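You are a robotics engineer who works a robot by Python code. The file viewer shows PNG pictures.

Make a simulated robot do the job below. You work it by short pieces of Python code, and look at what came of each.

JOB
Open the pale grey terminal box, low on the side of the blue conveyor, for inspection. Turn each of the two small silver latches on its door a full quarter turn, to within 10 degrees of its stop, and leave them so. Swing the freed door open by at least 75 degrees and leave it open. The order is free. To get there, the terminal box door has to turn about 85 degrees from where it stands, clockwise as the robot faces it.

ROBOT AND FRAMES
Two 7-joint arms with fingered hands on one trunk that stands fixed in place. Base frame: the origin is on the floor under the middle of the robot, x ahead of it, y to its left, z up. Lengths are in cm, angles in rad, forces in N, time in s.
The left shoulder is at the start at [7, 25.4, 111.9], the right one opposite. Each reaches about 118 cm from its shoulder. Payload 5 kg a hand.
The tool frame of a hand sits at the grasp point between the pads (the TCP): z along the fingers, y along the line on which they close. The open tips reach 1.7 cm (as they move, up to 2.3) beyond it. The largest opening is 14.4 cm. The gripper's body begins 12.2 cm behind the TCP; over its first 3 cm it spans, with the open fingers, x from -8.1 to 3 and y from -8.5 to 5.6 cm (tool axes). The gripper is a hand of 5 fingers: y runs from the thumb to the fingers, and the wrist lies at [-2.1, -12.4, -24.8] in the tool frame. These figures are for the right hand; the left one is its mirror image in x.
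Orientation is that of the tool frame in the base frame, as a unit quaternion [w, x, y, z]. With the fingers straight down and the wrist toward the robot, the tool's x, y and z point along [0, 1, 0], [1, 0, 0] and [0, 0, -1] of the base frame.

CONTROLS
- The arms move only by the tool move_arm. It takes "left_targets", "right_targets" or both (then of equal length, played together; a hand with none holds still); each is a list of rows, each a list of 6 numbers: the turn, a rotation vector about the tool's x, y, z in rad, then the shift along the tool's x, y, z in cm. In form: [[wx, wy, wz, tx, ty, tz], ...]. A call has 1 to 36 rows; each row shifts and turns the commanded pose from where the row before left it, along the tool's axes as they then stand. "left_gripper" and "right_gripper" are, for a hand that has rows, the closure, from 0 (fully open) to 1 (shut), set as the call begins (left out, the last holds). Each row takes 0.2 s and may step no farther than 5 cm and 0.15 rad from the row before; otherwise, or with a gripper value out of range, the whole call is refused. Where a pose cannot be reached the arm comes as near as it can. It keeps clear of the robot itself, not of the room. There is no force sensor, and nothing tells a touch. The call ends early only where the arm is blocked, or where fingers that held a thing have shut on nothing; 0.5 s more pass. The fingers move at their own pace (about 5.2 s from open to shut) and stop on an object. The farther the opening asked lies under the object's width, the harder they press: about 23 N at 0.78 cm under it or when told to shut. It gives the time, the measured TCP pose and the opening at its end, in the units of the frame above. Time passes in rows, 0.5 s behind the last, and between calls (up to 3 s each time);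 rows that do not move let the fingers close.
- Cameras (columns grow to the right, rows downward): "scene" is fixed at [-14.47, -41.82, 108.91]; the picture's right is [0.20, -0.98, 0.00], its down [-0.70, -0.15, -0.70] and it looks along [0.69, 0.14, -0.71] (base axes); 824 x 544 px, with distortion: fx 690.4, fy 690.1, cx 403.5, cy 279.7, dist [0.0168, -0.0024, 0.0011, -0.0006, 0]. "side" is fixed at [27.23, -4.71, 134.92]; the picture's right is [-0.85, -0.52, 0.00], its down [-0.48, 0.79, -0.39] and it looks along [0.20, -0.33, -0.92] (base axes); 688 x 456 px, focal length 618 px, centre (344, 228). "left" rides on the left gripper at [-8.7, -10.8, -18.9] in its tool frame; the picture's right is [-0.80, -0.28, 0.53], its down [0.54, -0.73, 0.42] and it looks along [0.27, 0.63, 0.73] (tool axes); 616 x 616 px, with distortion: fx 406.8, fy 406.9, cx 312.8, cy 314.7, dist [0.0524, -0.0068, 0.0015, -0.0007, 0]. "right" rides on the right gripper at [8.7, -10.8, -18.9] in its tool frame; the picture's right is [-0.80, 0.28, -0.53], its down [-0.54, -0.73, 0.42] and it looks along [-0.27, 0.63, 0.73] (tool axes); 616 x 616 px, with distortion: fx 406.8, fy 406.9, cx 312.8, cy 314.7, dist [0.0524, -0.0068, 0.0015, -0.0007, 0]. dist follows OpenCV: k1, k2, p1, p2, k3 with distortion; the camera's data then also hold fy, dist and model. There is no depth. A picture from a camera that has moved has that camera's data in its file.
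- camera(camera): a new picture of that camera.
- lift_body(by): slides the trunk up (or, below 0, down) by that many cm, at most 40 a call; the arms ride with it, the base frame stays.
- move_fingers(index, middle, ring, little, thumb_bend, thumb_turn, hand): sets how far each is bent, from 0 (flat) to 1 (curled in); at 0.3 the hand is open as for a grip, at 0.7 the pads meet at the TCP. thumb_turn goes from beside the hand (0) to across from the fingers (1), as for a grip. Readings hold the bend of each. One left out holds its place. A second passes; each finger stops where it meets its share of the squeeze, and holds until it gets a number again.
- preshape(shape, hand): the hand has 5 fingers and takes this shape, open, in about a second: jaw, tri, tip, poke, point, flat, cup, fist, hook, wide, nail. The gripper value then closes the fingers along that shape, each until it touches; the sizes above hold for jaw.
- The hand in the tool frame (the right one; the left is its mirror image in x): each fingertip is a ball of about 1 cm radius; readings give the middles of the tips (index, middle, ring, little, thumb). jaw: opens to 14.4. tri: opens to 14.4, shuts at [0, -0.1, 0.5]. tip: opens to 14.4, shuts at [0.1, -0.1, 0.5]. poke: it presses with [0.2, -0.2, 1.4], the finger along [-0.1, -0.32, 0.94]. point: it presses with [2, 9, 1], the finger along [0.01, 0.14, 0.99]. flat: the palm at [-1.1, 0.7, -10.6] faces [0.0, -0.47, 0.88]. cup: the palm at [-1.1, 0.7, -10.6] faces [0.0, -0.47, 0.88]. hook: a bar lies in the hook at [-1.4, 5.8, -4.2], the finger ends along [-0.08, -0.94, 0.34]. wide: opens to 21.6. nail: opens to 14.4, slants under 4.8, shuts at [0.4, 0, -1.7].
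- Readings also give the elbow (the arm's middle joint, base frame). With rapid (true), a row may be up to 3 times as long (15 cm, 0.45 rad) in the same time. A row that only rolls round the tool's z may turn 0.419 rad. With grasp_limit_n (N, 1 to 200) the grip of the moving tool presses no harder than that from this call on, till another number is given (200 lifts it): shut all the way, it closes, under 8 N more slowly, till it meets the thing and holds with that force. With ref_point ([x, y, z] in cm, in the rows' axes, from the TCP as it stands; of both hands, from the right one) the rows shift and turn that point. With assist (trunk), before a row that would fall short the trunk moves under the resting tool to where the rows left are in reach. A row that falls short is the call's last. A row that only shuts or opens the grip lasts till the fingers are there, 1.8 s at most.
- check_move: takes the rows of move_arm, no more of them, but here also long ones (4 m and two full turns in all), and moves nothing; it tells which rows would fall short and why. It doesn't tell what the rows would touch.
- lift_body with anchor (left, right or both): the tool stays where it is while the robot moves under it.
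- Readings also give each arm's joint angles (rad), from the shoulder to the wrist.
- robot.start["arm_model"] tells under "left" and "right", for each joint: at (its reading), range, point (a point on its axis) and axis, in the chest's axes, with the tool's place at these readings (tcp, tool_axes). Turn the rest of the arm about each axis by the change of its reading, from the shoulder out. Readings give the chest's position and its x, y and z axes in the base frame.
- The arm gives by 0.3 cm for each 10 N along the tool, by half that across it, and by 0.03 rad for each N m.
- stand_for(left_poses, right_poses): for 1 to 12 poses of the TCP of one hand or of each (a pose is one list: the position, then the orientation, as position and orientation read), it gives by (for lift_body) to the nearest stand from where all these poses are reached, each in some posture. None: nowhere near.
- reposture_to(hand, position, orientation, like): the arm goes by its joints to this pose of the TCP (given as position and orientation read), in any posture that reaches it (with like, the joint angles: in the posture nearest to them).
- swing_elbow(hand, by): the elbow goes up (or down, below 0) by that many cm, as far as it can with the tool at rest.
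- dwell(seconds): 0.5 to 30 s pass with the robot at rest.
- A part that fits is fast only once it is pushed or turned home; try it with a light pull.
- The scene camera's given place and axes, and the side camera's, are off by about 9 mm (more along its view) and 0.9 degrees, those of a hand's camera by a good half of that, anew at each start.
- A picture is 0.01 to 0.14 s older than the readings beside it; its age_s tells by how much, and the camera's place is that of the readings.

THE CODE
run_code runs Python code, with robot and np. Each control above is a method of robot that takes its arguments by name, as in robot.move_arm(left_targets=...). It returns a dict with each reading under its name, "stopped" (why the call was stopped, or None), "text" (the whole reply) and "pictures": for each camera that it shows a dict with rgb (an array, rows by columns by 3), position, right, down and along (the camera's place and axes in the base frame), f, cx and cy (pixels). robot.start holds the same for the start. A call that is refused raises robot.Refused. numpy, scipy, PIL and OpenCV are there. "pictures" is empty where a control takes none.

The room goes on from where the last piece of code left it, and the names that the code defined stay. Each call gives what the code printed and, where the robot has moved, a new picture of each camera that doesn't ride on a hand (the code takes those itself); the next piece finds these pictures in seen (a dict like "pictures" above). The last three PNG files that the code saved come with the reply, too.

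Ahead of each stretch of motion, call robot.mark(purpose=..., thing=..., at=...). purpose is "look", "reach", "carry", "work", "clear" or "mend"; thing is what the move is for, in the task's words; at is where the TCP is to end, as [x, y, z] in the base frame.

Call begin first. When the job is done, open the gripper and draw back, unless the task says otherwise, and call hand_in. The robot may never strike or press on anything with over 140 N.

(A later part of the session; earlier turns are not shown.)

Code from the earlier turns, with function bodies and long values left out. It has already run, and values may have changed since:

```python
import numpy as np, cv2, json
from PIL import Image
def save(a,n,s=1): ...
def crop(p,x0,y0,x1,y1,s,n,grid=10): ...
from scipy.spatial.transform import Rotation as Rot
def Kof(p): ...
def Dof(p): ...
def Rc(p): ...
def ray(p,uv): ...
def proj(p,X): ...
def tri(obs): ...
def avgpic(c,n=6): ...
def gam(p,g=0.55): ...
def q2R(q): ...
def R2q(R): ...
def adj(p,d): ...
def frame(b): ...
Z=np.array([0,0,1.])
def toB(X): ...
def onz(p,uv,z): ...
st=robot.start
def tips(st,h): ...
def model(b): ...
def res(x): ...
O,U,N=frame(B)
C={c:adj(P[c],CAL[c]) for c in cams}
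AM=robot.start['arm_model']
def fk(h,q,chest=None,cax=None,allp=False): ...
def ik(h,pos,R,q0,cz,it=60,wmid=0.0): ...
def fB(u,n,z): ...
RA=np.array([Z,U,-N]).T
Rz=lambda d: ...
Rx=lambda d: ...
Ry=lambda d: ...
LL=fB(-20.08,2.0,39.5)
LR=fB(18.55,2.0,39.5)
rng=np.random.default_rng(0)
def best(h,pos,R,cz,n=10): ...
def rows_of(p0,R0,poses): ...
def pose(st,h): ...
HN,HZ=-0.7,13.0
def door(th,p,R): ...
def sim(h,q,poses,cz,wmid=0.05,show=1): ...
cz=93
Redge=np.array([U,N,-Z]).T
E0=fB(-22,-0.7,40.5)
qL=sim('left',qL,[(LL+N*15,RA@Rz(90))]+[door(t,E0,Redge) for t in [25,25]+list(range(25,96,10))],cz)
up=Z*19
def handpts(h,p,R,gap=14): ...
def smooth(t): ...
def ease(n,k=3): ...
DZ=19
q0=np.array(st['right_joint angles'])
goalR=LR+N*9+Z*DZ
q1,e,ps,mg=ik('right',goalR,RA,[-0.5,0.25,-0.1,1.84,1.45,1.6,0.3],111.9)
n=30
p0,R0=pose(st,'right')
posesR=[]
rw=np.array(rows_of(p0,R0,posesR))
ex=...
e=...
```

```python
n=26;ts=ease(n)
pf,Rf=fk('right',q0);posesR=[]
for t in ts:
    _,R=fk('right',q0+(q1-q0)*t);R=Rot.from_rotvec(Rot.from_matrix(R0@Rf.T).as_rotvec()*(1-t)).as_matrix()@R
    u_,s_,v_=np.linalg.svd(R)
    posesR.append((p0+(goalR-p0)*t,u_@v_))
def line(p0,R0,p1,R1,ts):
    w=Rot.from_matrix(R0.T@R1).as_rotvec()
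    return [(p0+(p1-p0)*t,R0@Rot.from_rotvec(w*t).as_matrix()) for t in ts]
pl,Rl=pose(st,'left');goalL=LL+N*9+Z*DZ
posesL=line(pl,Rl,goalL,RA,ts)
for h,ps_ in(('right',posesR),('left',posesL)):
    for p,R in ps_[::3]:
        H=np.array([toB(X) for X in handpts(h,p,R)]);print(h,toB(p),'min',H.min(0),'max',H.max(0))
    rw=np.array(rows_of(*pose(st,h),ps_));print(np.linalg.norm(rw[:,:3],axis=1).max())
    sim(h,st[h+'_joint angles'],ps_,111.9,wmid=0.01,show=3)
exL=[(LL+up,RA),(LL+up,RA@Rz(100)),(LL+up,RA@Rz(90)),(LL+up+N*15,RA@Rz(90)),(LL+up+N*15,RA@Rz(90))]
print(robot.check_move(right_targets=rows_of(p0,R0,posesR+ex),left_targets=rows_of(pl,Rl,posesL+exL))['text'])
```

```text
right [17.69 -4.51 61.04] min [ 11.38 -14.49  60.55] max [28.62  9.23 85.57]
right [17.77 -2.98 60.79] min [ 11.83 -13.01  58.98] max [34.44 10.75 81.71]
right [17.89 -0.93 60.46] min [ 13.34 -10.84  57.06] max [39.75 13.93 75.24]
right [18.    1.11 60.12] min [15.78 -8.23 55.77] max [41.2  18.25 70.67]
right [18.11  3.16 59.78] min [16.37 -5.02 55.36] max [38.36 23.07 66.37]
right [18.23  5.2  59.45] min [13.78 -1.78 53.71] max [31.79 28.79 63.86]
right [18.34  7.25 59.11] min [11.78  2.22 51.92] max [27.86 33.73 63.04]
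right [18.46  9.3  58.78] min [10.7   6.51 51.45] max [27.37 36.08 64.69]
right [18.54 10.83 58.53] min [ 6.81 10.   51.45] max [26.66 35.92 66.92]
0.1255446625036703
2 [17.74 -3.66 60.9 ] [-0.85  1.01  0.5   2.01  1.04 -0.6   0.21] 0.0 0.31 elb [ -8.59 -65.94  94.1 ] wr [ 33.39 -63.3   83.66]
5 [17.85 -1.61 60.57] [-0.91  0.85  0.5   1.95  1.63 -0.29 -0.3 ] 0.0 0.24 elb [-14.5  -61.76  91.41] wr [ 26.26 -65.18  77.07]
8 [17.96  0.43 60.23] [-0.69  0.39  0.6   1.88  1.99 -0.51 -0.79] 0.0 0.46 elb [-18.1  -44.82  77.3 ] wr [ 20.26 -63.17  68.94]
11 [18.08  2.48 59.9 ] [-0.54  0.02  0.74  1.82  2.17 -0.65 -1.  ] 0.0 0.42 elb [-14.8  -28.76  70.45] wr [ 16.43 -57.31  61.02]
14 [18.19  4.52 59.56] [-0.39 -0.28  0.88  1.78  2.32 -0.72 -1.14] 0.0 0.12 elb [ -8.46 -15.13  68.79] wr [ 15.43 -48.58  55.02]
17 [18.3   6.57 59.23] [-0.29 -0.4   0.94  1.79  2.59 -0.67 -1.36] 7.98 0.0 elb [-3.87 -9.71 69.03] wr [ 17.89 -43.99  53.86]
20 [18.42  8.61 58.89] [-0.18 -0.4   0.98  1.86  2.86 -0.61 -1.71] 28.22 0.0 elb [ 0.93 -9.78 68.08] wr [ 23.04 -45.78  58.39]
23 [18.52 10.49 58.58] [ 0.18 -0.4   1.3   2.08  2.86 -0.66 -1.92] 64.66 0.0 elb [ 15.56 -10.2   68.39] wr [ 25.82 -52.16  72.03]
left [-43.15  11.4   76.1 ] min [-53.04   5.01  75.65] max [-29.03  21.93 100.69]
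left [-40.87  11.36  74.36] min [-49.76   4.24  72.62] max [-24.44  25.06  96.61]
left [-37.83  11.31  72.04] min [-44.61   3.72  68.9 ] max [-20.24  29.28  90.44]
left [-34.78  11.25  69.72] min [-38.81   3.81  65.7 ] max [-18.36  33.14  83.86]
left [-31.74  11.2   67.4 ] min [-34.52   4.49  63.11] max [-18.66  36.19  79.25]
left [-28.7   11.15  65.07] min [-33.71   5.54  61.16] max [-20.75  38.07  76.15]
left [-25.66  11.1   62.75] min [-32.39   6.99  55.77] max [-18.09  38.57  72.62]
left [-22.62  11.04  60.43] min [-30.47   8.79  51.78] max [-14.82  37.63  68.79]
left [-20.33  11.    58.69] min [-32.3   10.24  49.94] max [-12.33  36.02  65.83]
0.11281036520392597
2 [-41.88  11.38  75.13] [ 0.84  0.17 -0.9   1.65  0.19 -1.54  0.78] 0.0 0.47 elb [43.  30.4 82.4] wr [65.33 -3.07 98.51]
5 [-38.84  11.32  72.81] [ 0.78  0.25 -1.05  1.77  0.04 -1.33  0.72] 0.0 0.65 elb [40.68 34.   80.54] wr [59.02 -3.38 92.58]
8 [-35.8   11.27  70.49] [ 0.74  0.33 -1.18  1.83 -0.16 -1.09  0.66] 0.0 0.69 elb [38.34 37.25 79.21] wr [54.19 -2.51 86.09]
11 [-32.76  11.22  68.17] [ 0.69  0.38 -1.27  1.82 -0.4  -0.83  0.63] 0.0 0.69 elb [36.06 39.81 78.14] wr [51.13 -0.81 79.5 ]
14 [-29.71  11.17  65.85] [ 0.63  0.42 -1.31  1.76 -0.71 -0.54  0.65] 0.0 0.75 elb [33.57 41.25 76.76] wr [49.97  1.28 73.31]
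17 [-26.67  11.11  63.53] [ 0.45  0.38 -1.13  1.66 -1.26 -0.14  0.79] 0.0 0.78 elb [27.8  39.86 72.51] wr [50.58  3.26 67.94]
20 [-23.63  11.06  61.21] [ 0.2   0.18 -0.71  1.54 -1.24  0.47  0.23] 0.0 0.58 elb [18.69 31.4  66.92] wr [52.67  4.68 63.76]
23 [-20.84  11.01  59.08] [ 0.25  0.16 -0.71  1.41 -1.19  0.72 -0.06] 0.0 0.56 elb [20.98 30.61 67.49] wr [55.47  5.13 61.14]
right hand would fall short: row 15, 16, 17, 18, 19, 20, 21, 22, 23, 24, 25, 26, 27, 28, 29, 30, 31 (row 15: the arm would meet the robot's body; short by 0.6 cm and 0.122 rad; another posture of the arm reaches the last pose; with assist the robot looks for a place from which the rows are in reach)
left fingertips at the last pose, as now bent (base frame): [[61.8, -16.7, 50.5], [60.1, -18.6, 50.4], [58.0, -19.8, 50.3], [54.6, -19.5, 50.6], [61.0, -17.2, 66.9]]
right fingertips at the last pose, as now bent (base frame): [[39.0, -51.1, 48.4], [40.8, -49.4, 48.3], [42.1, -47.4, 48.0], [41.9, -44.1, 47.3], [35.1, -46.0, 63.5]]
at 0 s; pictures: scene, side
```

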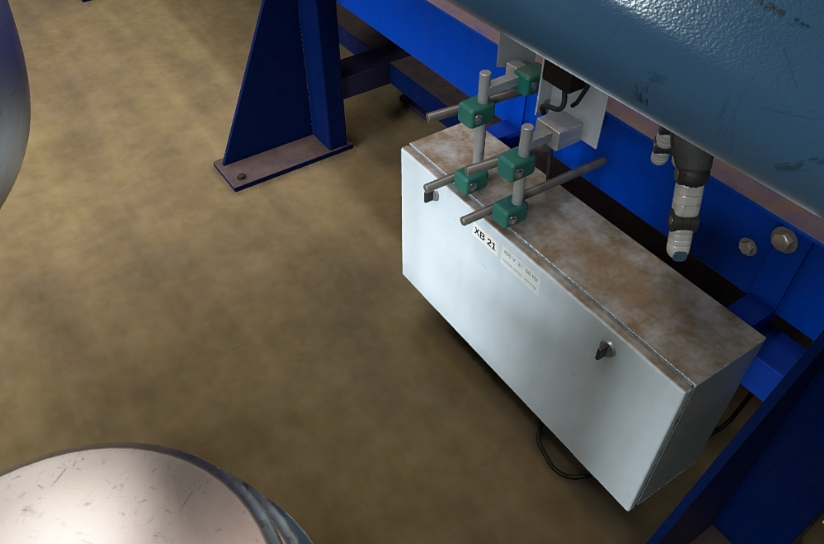

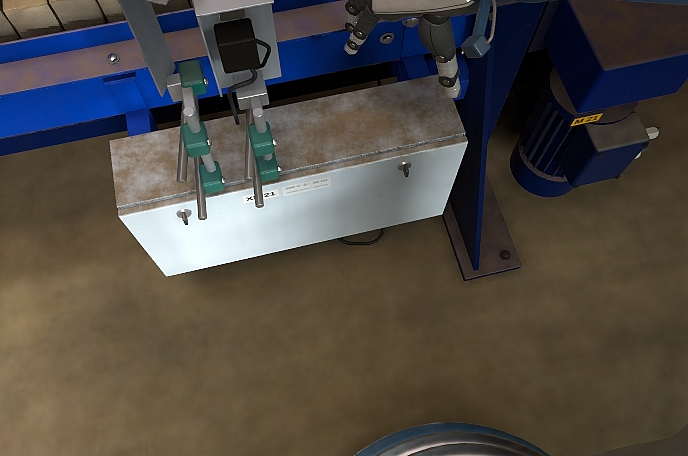

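```python
def orth(R):
    u_,s_,v_=np.linalg.svd(R);return u_@v_
def jpath(h,st,q1,goal,Rg,ts,bulge=np.zeros(3),cz=None):
    q0=np.array(st[h+'_joint angles']);p0,R0=pose(st,h);ch=np.array(st['chest position'])
    pf,Rf=fk(h,q0,ch);out=[];qs=[]
    for t in ts:
        q=q0+(q1-q0)*t;pt=p0+(goal-p0)*t+bulge*4*t*(1-t)
        for _ in range(10):
            p,R,ps,ax=fk(h,q,ch,allp=True)
            J=np.cross(ax,p-ps).T[:,:4];q[:4]+=np.linalg.pinv(J)@(pt-(p0-pf)*(1-t)-p)
        R=orth(Rot.from_rotvec(Rot.from_matrix(R0@Rf.T).as_rotvec()*(1-t)).as_matrix()@R)
        out.append((pt,R));qs.append(q)
    out[-1]=(goal,Rg)
    return out,qs
posesR,qs=jpath('right',st,q1,goalR,RA,ts)
qL1,e,ps,mg=ik('left',goalL,RA,[0.55,0.3,-1.2,1.35,-0.6,0.5,-0.4],111.9);print(qL1,e)
posesL2,qsL=jpath('left',st,qL1,goalL,RA,ts,bulge=N*2)
posesL=[(p+N*2*4*t*(1-t),R) for (p,R),t in zip(line(pl,Rl,goalL,RA,ts),ts)]
for h,ps_ in(('right',posesR),('left',posesL2)):
    for p,R in ps_[::3]:
        H=np.array([toB(X) for X in handpts(h,p,R)]);print(h,toB(p),'min',H.min(0),'max',H.max(0))
    rw=np.array(rows_of(*pose(st,h),ps_));print(np.linalg.norm(rw[:,:3],axis=1).max(),np.linalg.norm(rw[:,:3],axis=1).sum())
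    sim(h,st[h+'_joint angles'],ps_,111.9,wmid=0.01,show=3)
print(robot.check_move(right_targets=rows_of(p0,R0,posesR+ex),left_targets=rows_of(pl,Rl,posesL2+exL))['text'])
print(robot.check_move(left_targets=rows_of(pl,Rl,posesL+exL))['text'])
```

```text
[ 0.51  0.33 -1.15  1.37 -0.58  0.54 -0.44] 1.8753068714717365e-06
right [17.69 -4.51 61.04] min [ 11.42 -14.49  60.55] max [28.53  9.28 85.57]
right [17.77 -2.98 60.79] min [ 12.05 -12.99  59.13] max [33.25 11.14 82.26]
right [17.89 -0.93 60.46] min [ 13.55 -10.71  57.5 ] max [37.45 14.38 76.63]
right [18.    1.11 60.12] min [15.86 -7.91 56.37] max [38.75 18.42 73.22]
right [18.11  3.16 59.78] min [16.36 -4.84 55.93] max [36.47 23.67 70.  ]
right [18.23  5.2  59.45] min [13.83 -1.46 56.18] max [30.75 30.02 67.51]
right [18.34  7.25 59.11] min [11.83  2.27 54.12] max [28.07 34.56 66.27]
right [18.46  9.3  58.78] min [10.71  6.58 52.26] max [27.46 36.43 66.36]
right [18.54 10.83 58.53] min [ 6.83 10.01 51.55] max [26.66 35.95 67.1 ]
0.12422724412868795 2.7098074620031114
2 [17.74 -3.66 60.9 ] [-0.82  0.99  0.49  2.03  0.95 -0.64  0.28] 0.0 0.33 elb [ -8.79 -65.44  93.18] wr [ 33.43 -62.39  83.86]
5 [17.85 -1.61 60.57] [-0.87  0.8   0.51  2.02  1.12 -0.39  0.16] 0.0 0.28 elb [-15.13 -60.13  89.35] wr [ 26.79 -62.83  78.66]
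8 [17.96  0.43 60.23] [-0.97  0.77  0.41  2.    1.39  0.05  0.06] 0.0 0.18 elb [-18.2  -58.97  90.83] wr [ 20.97 -60.34  72.31]
11 [18.08  2.48 59.9 ] [-0.94  0.67  0.25  1.97  1.32  0.4   0.22] 0.0 0.21 elb [-20.33 -55.19  88.  ] wr [ 16.87 -54.73  65.76]
14 [18.19  4.52 59.56] [-0.85  0.44  0.16  1.94  1.29  0.62  0.28] 0.0 0.3 elb [-22.34 -45.92  81.5 ] wr [ 15.42 -46.69  60.22]
17 [18.3   6.57 59.23] [-0.75  0.2   0.11  1.92  1.29  0.82  0.29] 0.0 0.4 elb [-21.67 -35.26  76.03] wr [ 17.04 -37.63  56.66]
20 [18.42  8.61 58.89] [-0.64 -0.01  0.1   1.89  1.31  1.02  0.28] 0.0 0.39 elb [-18.24 -25.04  72.3 ] wr [ 21.46 -29.23  55.42]
23 [18.52 10.49 58.58] [-0.53 -0.18  0.11  1.86  1.35  1.21  0.26] 0.0 0.22 elb [-13.23 -17.35  70.31] wr [ 27.25 -23.39  56.02]
left [-43.15  11.48  76.1 ] min [-53.03   5.05  75.61] max [-29.07  22.29 100.61]
left [-40.87  12.13  74.36] min [-49.65   4.84  72.37] max [-25.22  27.55  96.05]
left [-37.83  12.76  72.04] min [-44.45   5.14  68.66] max [-22.16  32.61  89.99]
left [-34.78  13.12  69.72] min [-38.71   5.84  65.58] max [-20.82  36.15  84.09]
left [-31.74  13.2   67.4 ] min [-34.99   6.61  63.13] max [-21.    38.49  79.37]
left [-28.7   13.01  65.07] min [-34.02   7.46  61.3 ] max [-21.34  39.68  76.49]
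left [-25.66  12.55  62.75] min [-32.57   8.51  57.04] max [-18.4   39.63  72.99]
left [-22.62  11.82  60.43] min [-30.92   9.61  52.56] max [-14.78  38.16  69.  ]
left [-20.33  11.09  58.69] min [-32.33  10.33  50.04] max [-12.33  36.08  65.85]
0.1273597606141401 2.6133543361100355
2 [-41.88  11.86  75.13] [ 0.81  0.2  -0.88  1.69  0.21 -1.48  0.76] 0.0 0.52 elb [42.13 31.92 81.65] wr [64.68 -1.24 98.1 ]
5 [-38.84  12.58  72.81] [ 0.73  0.32 -1.    1.83  0.11 -1.2   0.66] 0.0 0.69 elb [38.7  37.18 79.54] wr [58.57  0.74 92.01]
8 [-35.8   13.03  70.49] [ 0.68  0.4  -1.1   1.88 -0.03 -0.93  0.56] 0.0 0.63 elb [36.01 40.77 78.53] wr [54.47  2.29 86.05]
11 [-32.76  13.2   68.17] [ 0.64  0.45 -1.18  1.87 -0.22 -0.67  0.48] 0.0 0.64 elb [33.86 42.86 77.76] wr [51.87  3.52 80.26]
14 [-29.71  13.11  65.85] [ 0.59  0.47 -1.22  1.81 -0.45 -0.4   0.4 ] 0.0 0.7 elb [31.79 43.52 76.55] wr [50.66  4.55 74.72]
17 [-26.67  12.74  63.53] [ 0.49  0.44 -1.16  1.71 -0.71 -0.1   0.31] 0.0 0.8 elb [28.76 42.32 74.04] wr [50.92  5.34 69.57]
20 [-23.63  12.09  61.21] [ 0.37  0.35 -1.    1.58 -0.89  0.28  0.1 ] 0.0 0.75 elb [25.11 38.65 70.79] wr [52.66  5.69 65.01]
23 [-20.84  11.27  59.08] [ 0.37  0.27 -0.93  1.42 -0.92  0.57 -0.17] 0.0 0.67 elb [25.21 35.26 69.88] wr [55.42  5.33 61.49]
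every row is in reach
left fingertips at the last pose, as now bent (base frame): [[61.7, -16.8, 50.5], [60.0, -18.6, 50.4], [58.0, -19.8, 50.3], [54.6, -19.5, 50.6], [60.9, -17.2, 66.9]]
right fingertips at the last pose, as now bent (base frame): [[38.9, -51.1, 48.4], [40.8, -49.4, 48.3], [42.1, -47.4, 48.0], [41.9, -44.1, 47.3], [35.1, -46.0, 63.5]]
every row is in reach
left fingertips at the last pose, as now bent (base frame): [[61.8, -16.7, 50.5], [60.1, -18.5, 50.4], [58.0, -19.7, 50.3], [54.6, -19.5, 50.6], [61.0, -17.2, 66.9]]
at 0 s; pictures: scene, side
```

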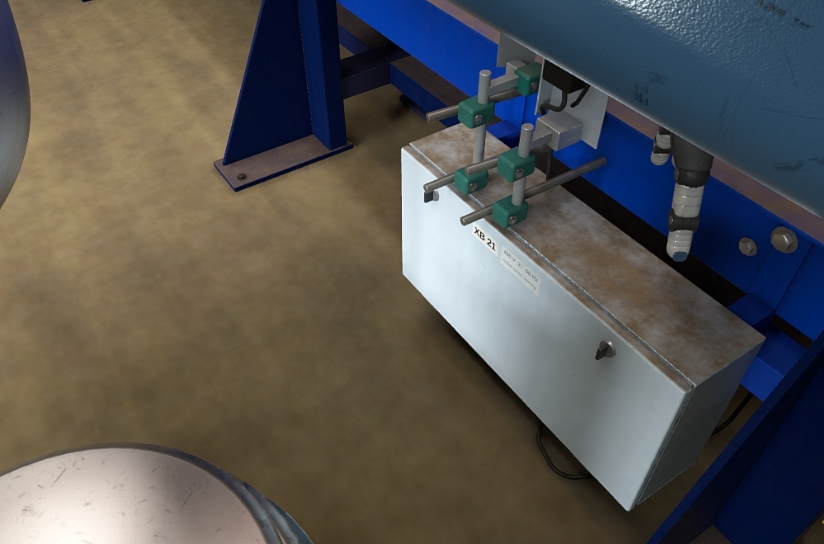

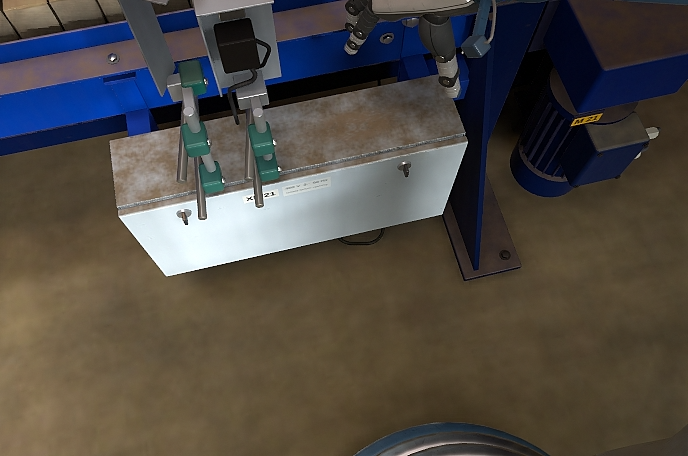

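```python
LOG=[]
def show(r):
    print('t',r['t'],'stopped',r['stopped'],'chest',r['chest position'])
    for h in('left','right'):
        p,R=pose(r,h);print(h,'box',toB(p),'rot vs RA',np.degrees(Rot.from_matrix(RA.T@R).as_rotvec()),'gap',r[h+'_finger_gap'],'q',r[h+'_joint angles'],'elb',r[h+'_elbow']);print('   tips',r[h+'_fingertips'],r[h+'_bend'])
def snap(tag):
    d={}
    for c in('scene','side','left','right'):
        r=robot.camera(camera=c);d[c]=r['pictures'][c]
    d['st']=st;d['tag']=tag;LOG.append(d);return d
robot.mark(purpose='reach',thing='the two latches on the terminal box door',at=[float(v) for v in LR])
st=robot.preshape(shape='tri',hand='right')
st=robot.preshape(shape='tri',hand='left');show(st)
st=robot.move_arm(right_targets=rows_of(p0,R0,posesR),left_targets=rows_of(pl,Rl,posesL2),right_gripper=0.75,left_gripper=0.75)
CMD={'right':posesR[-1],'left':posesL2[-1]}
show(st);print(st['text'][:600])
d=snap('above')
save(d['left']['rgb'],'left.png',1.5);save(d['right']['rgb'],'right.png',1.5)
```

```text
t 1.8 stopped None chest [0.34, -0.32, 111.9]
left box [-43.35  11.42  76.28] rot vs RA [ 100.98  -41.78 -100.78] gap 14.2 q [0.86, 0.126, -0.815, 1.59, 0.241, -1.646, 0.813] elb [44.31, 28.61, 82.98]
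   tips [[-1.23, 8.12, 0.46], [1.22, 8.23, 0.58], [3.55, -1.0, -7.44], [5.18, -1.24, -8.0], [0.01, -8.29, 0.26]] [0.31, 0.3, 0.94, 0.93, 0.31, 0.97]
right box [17.69 -4.72 61.09] rot vs RA [ 101.09  -41.66 -100.89] gap 14.31 q [-0.827, 1.121, 0.466, 2.049, 0.885, -0.744, 0.361] elb [-5.06, -68.22, 96.91]
   tips [[1.18, 8.15, 0.47], [-1.21, 8.24, 0.61], [-3.48, -1.01, -7.84], [-5.07, -1.08, -8.68], [0.03, -8.3, 0.31]] [0.3, 0.3, 0.95, 0.96, 0.3, 0.97]
t 8.2 stopped None chest [0.31, -0.05, 111.72]
left box [-19.93  11.09  58.63] rot vs RA [ 0.04  0.03 -0.07] gap 3.58 q [0.382, 0.267, -0.948, 1.393, -0.899, 0.625, -0.25] elb [25.9, 35.02, 70.04]
   tips [[-1.2, 2.76, 0.62], [1.3, 2.83, 0.45], [3.59, -0.94, -7.91], [5.18, -1.16, -8.89], [0.06, -2.97, 0.52]] [0.6, 0.6, 0.95, 0.96, 0.61, 1.0]
right box [18.53 11.09 58.73] rot vs RA [-0.11 -0.18  0.01] gap 3.56 q [-0.496, 0.094, -0.15, 1.866, 1.59, 1.609, 0.209] elb [-12.24, -29.48, 69.09]
   tips [[1.3, 2.88, 0.46], [-1.2, 2.86, 0.59], [-3.49, -1.03, -7.93], [-5.14, -1.18, -8.84], [0.03, -2.97, 0.35]] [0.6, 0.6, 0.95, 0.96, 0.6, 1.0]
t: 8.2
left_position: [64.9, -21.31, 58.63]
left_orientation: [0.271, 0.653, -0.27, 0.653]
left_finger_gap: 3.58
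left_shape: tri
left_bend: [0.6, 0.6, 0.95, 0.96, 0.61, 1.0]
left_fingertips: [[-1.2, 2.76, 0.62], [1.3, 2.83, 0.45], [3.59, -0.94, -7.91], [5.18, -1.16, -8.89], [0.06, -2.97, 0.52]]
left_joint angles: [0.382, 0.267, -0.948, 1.393, -0.899, 0.625, -0.25]
left_elbow: [25.9, 35.02, 70.04]
right_position: [37.69, -48.48, 58.73]
right_orientation: [0.271, 0.654, -0.272, 0.652]
right_finger_gap: 3.56
right_shape: tri
right_bend: [0.6, 0.6, 0.95, 0.96, 0.6, 1.0]
right_fingertips: [[1.3, 2.
at 8 s; pictures: scene, side, left.png, right.png
```

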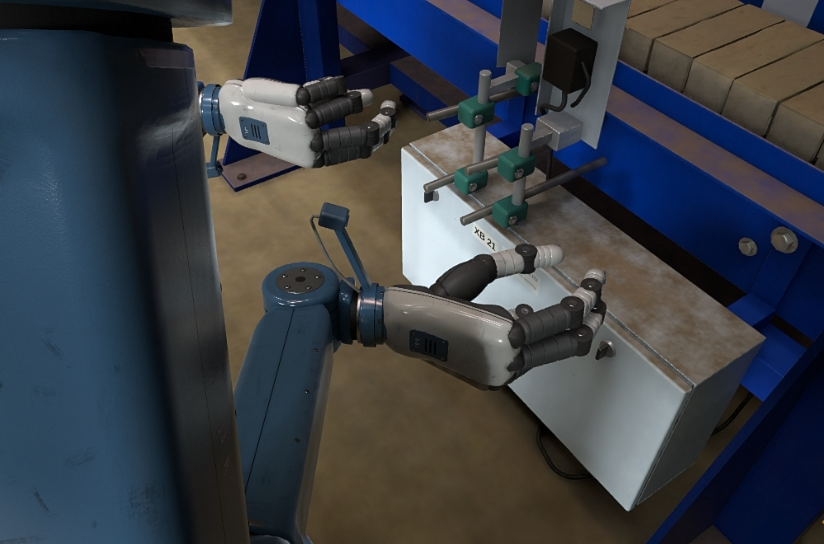

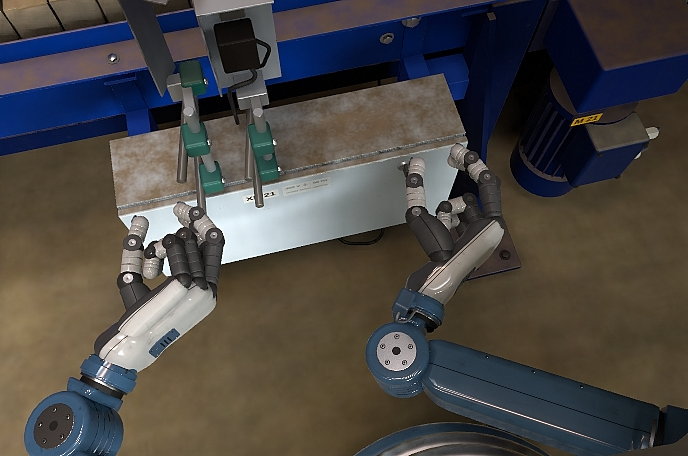

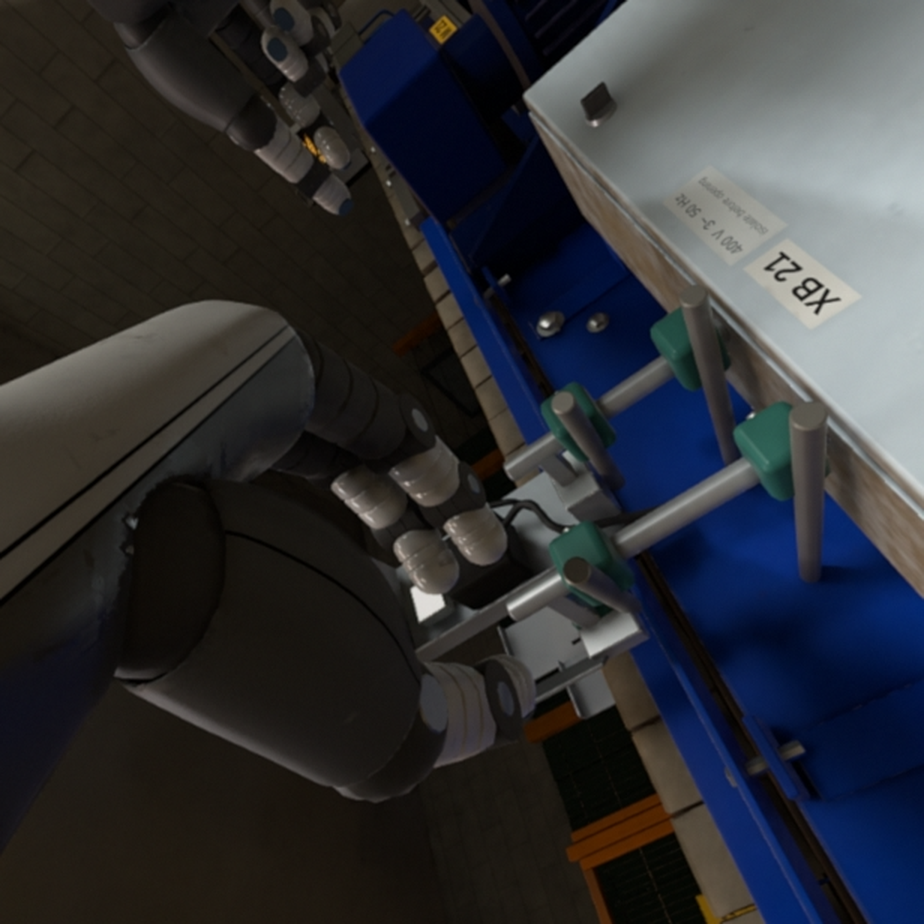

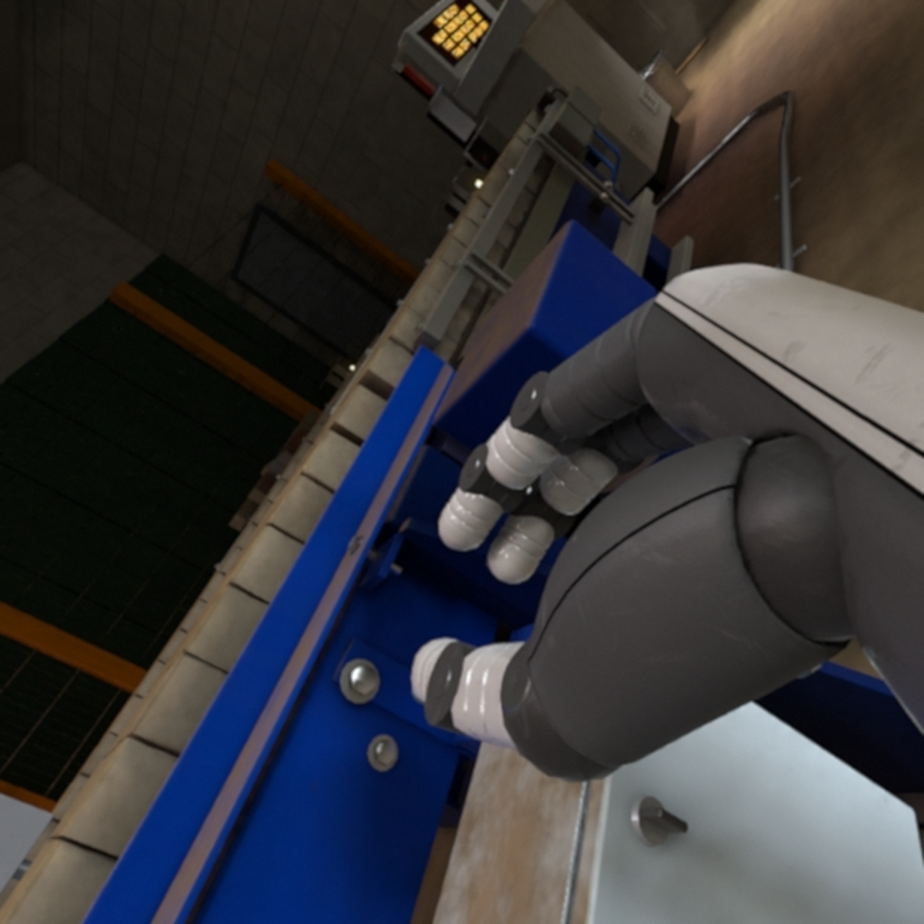

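```python
robot.mark(purpose='reach',thing='the two latches on the terminal box door',at=[float(v) for v in LR+N*9])
st=robot.lift_body(by=-19.1);show(st)
d=snap('level')
save(d['left']['rgb'],'left.png',1.5);save(d['right']['rgb'],'right.png',1.5)
```

```text
t 11.2 stopped None chest [0.18, -0.1, 92.77]
left box [-19.99  11.05  39.55] rot vs RA [ 0.04  0.03 -0.07] gap 3.58 q [0.377, 0.264, -0.939, 1.393, -0.911, 0.632, -0.244] elb [25.81, 34.84, 50.68]
   tips [[-1.2, 2.76, 0.62], [1.3, 2.83, 0.45], [3.59, -0.94, -7.91], [5.18, -1.16, -8.89], [0.06, -2.97, 0.52]] [0.6, 0.6, 0.95, 0.96, 0.61, 1.0]
right box [18.56 11.12 39.64] rot vs RA [-0.29 -0.04 -0.11] gap 3.56 q [-0.492, 0.101, -0.155, 1.864, 1.595, 1.618, 0.209] elb [-11.88, -29.24, 50.16]
   tips [[1.3, 2.88, 0.46], [-1.2, 2.86, 0.59], [-3.49, -1.03, -7.93], [-5.14, -1.18, -8.84], [0.03, -2.97, 0.35]] [0.6, 0.6, 0.95, 0.96, 0.6, 1.0]
at 11 s; pictures: scene, side, left.png, right.png
```

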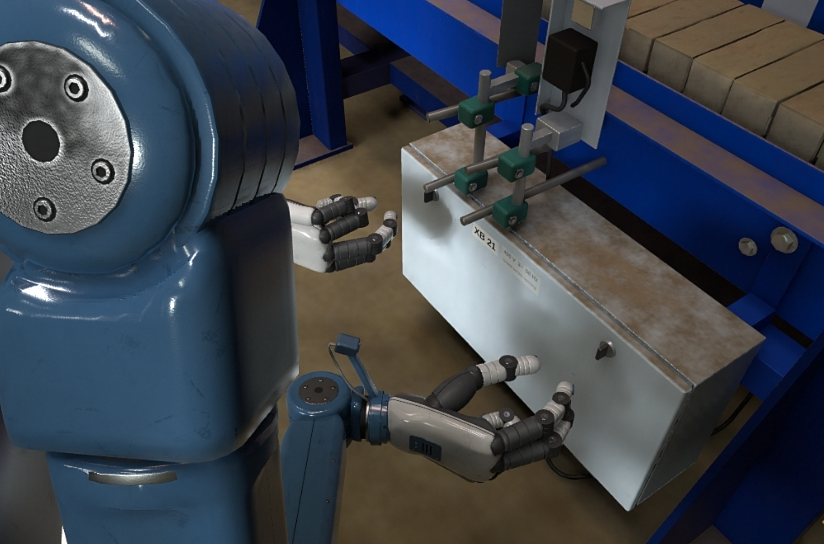

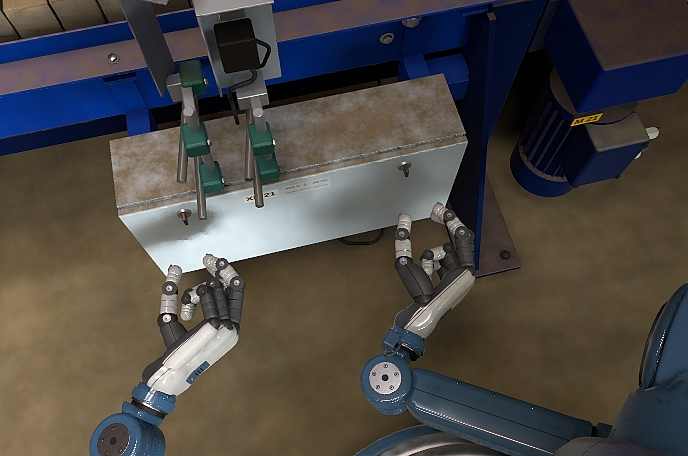

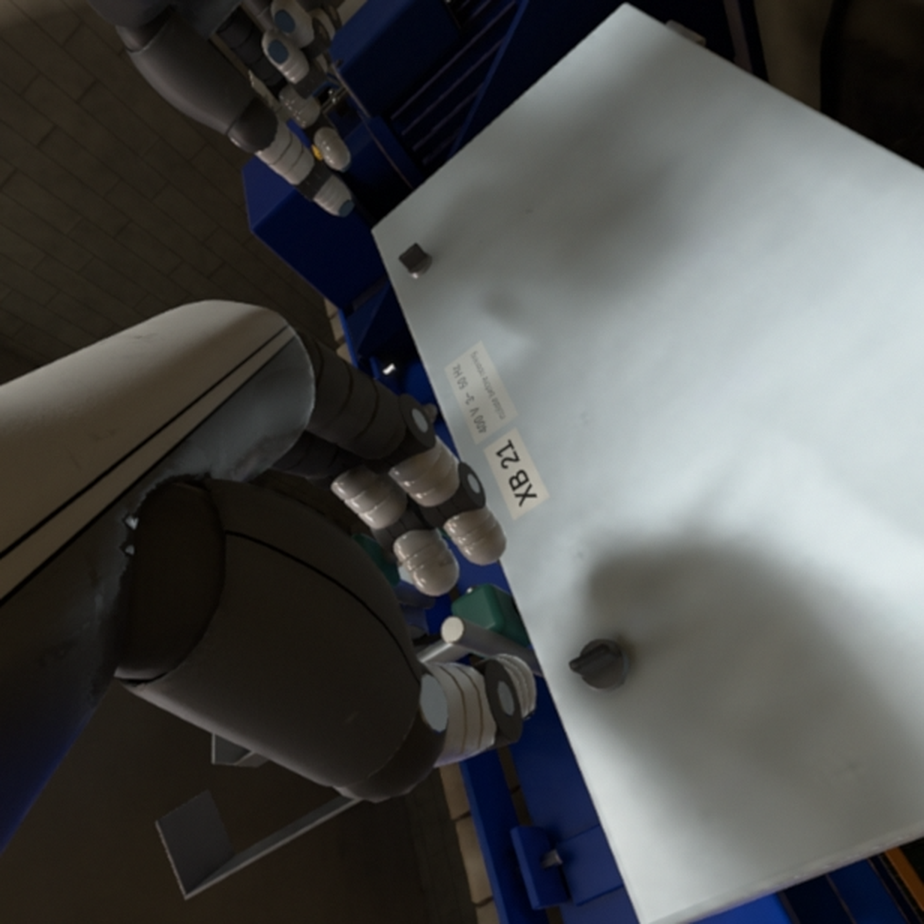

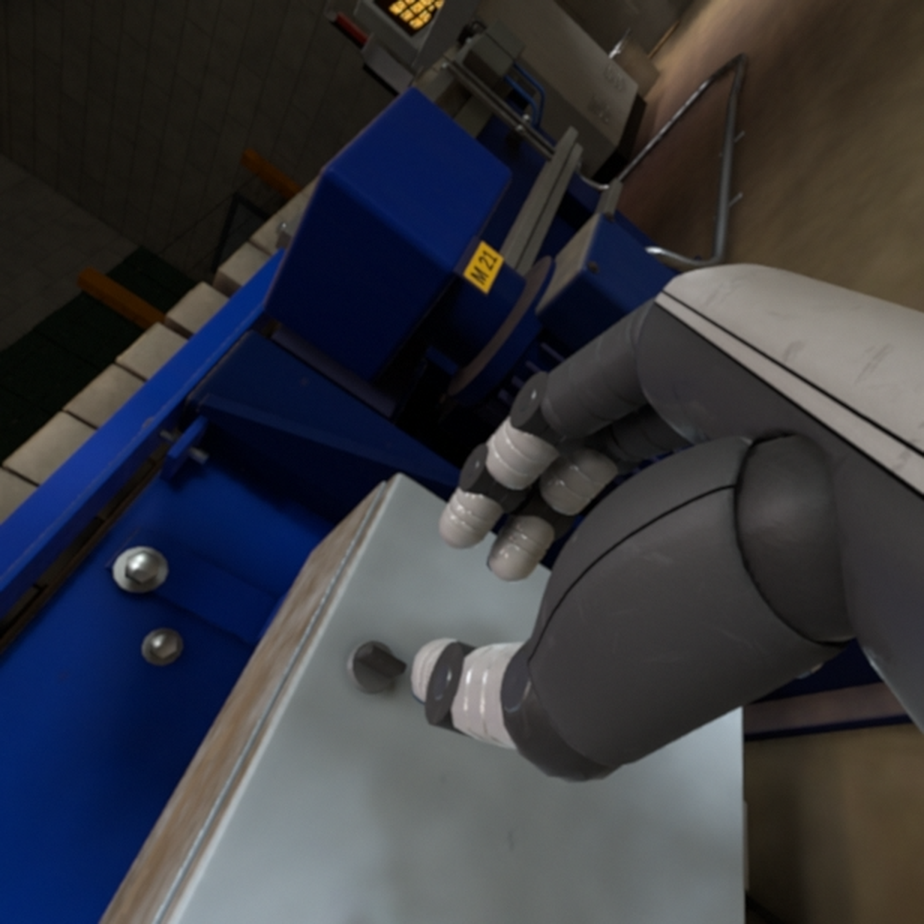

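```python
def mosaic(items,name,cols=3,half=24,s=10,g=0.7):
    ims=[]
    for p,(u,v) in items:
        x0=int(np.clip(u-half,0,p['rgb'].shape[1]-2*half));y0=int(np.clip(v-half,0,p['rgb'].shape[0]-2*half))
        ims.append(crop(gam(p,g),x0,y0,x0+2*half,y0+2*half,s,None,grid=5));print('tile origin',x0,y0)
    while len(ims)%cols: ims.append(np.zeros_like(ims[0]))
    Image.fromarray(np.vstack([np.hstack(ims[i:i+cols]) for i in range(0,len(ims),cols)])).save(name)
A,Lv=LOG[0],LOG[1]
mosaic([(A['left'],(398,70)),(Lv['left'],(276,174)),(Lv['left'],(402,442)),(A['right'],(439,547)),(Lv['right'],(251,444)),(Lv['right'],(265,320))],'a.png')
mosaic([(A['left'],(350,64)),(Lv['left'],(248,154)),(Lv['left'],(418,10)),(A['left'],(538,278)),(Lv['left'],(302,420)),(A['left'],(463,198))],'b.png')
mosaic([(A['left'],(535,188)),(Lv['left'],(345,316))],'c.png',cols=2,half=45,s=8)
```

```text
tile origin 374 46
tile origin 252 150
tile origin 378 418
tile origin 415 523
tile origin 227 420
tile origin 241 296
tile origin 326 40
tile origin 224 130
tile origin 394 0
tile origin 514 254
tile origin 278 396
tile origin 439 174
tile origin 490 143
tile origin 300 271
at 11 s; pictures: a.png, b.png, c.png
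```

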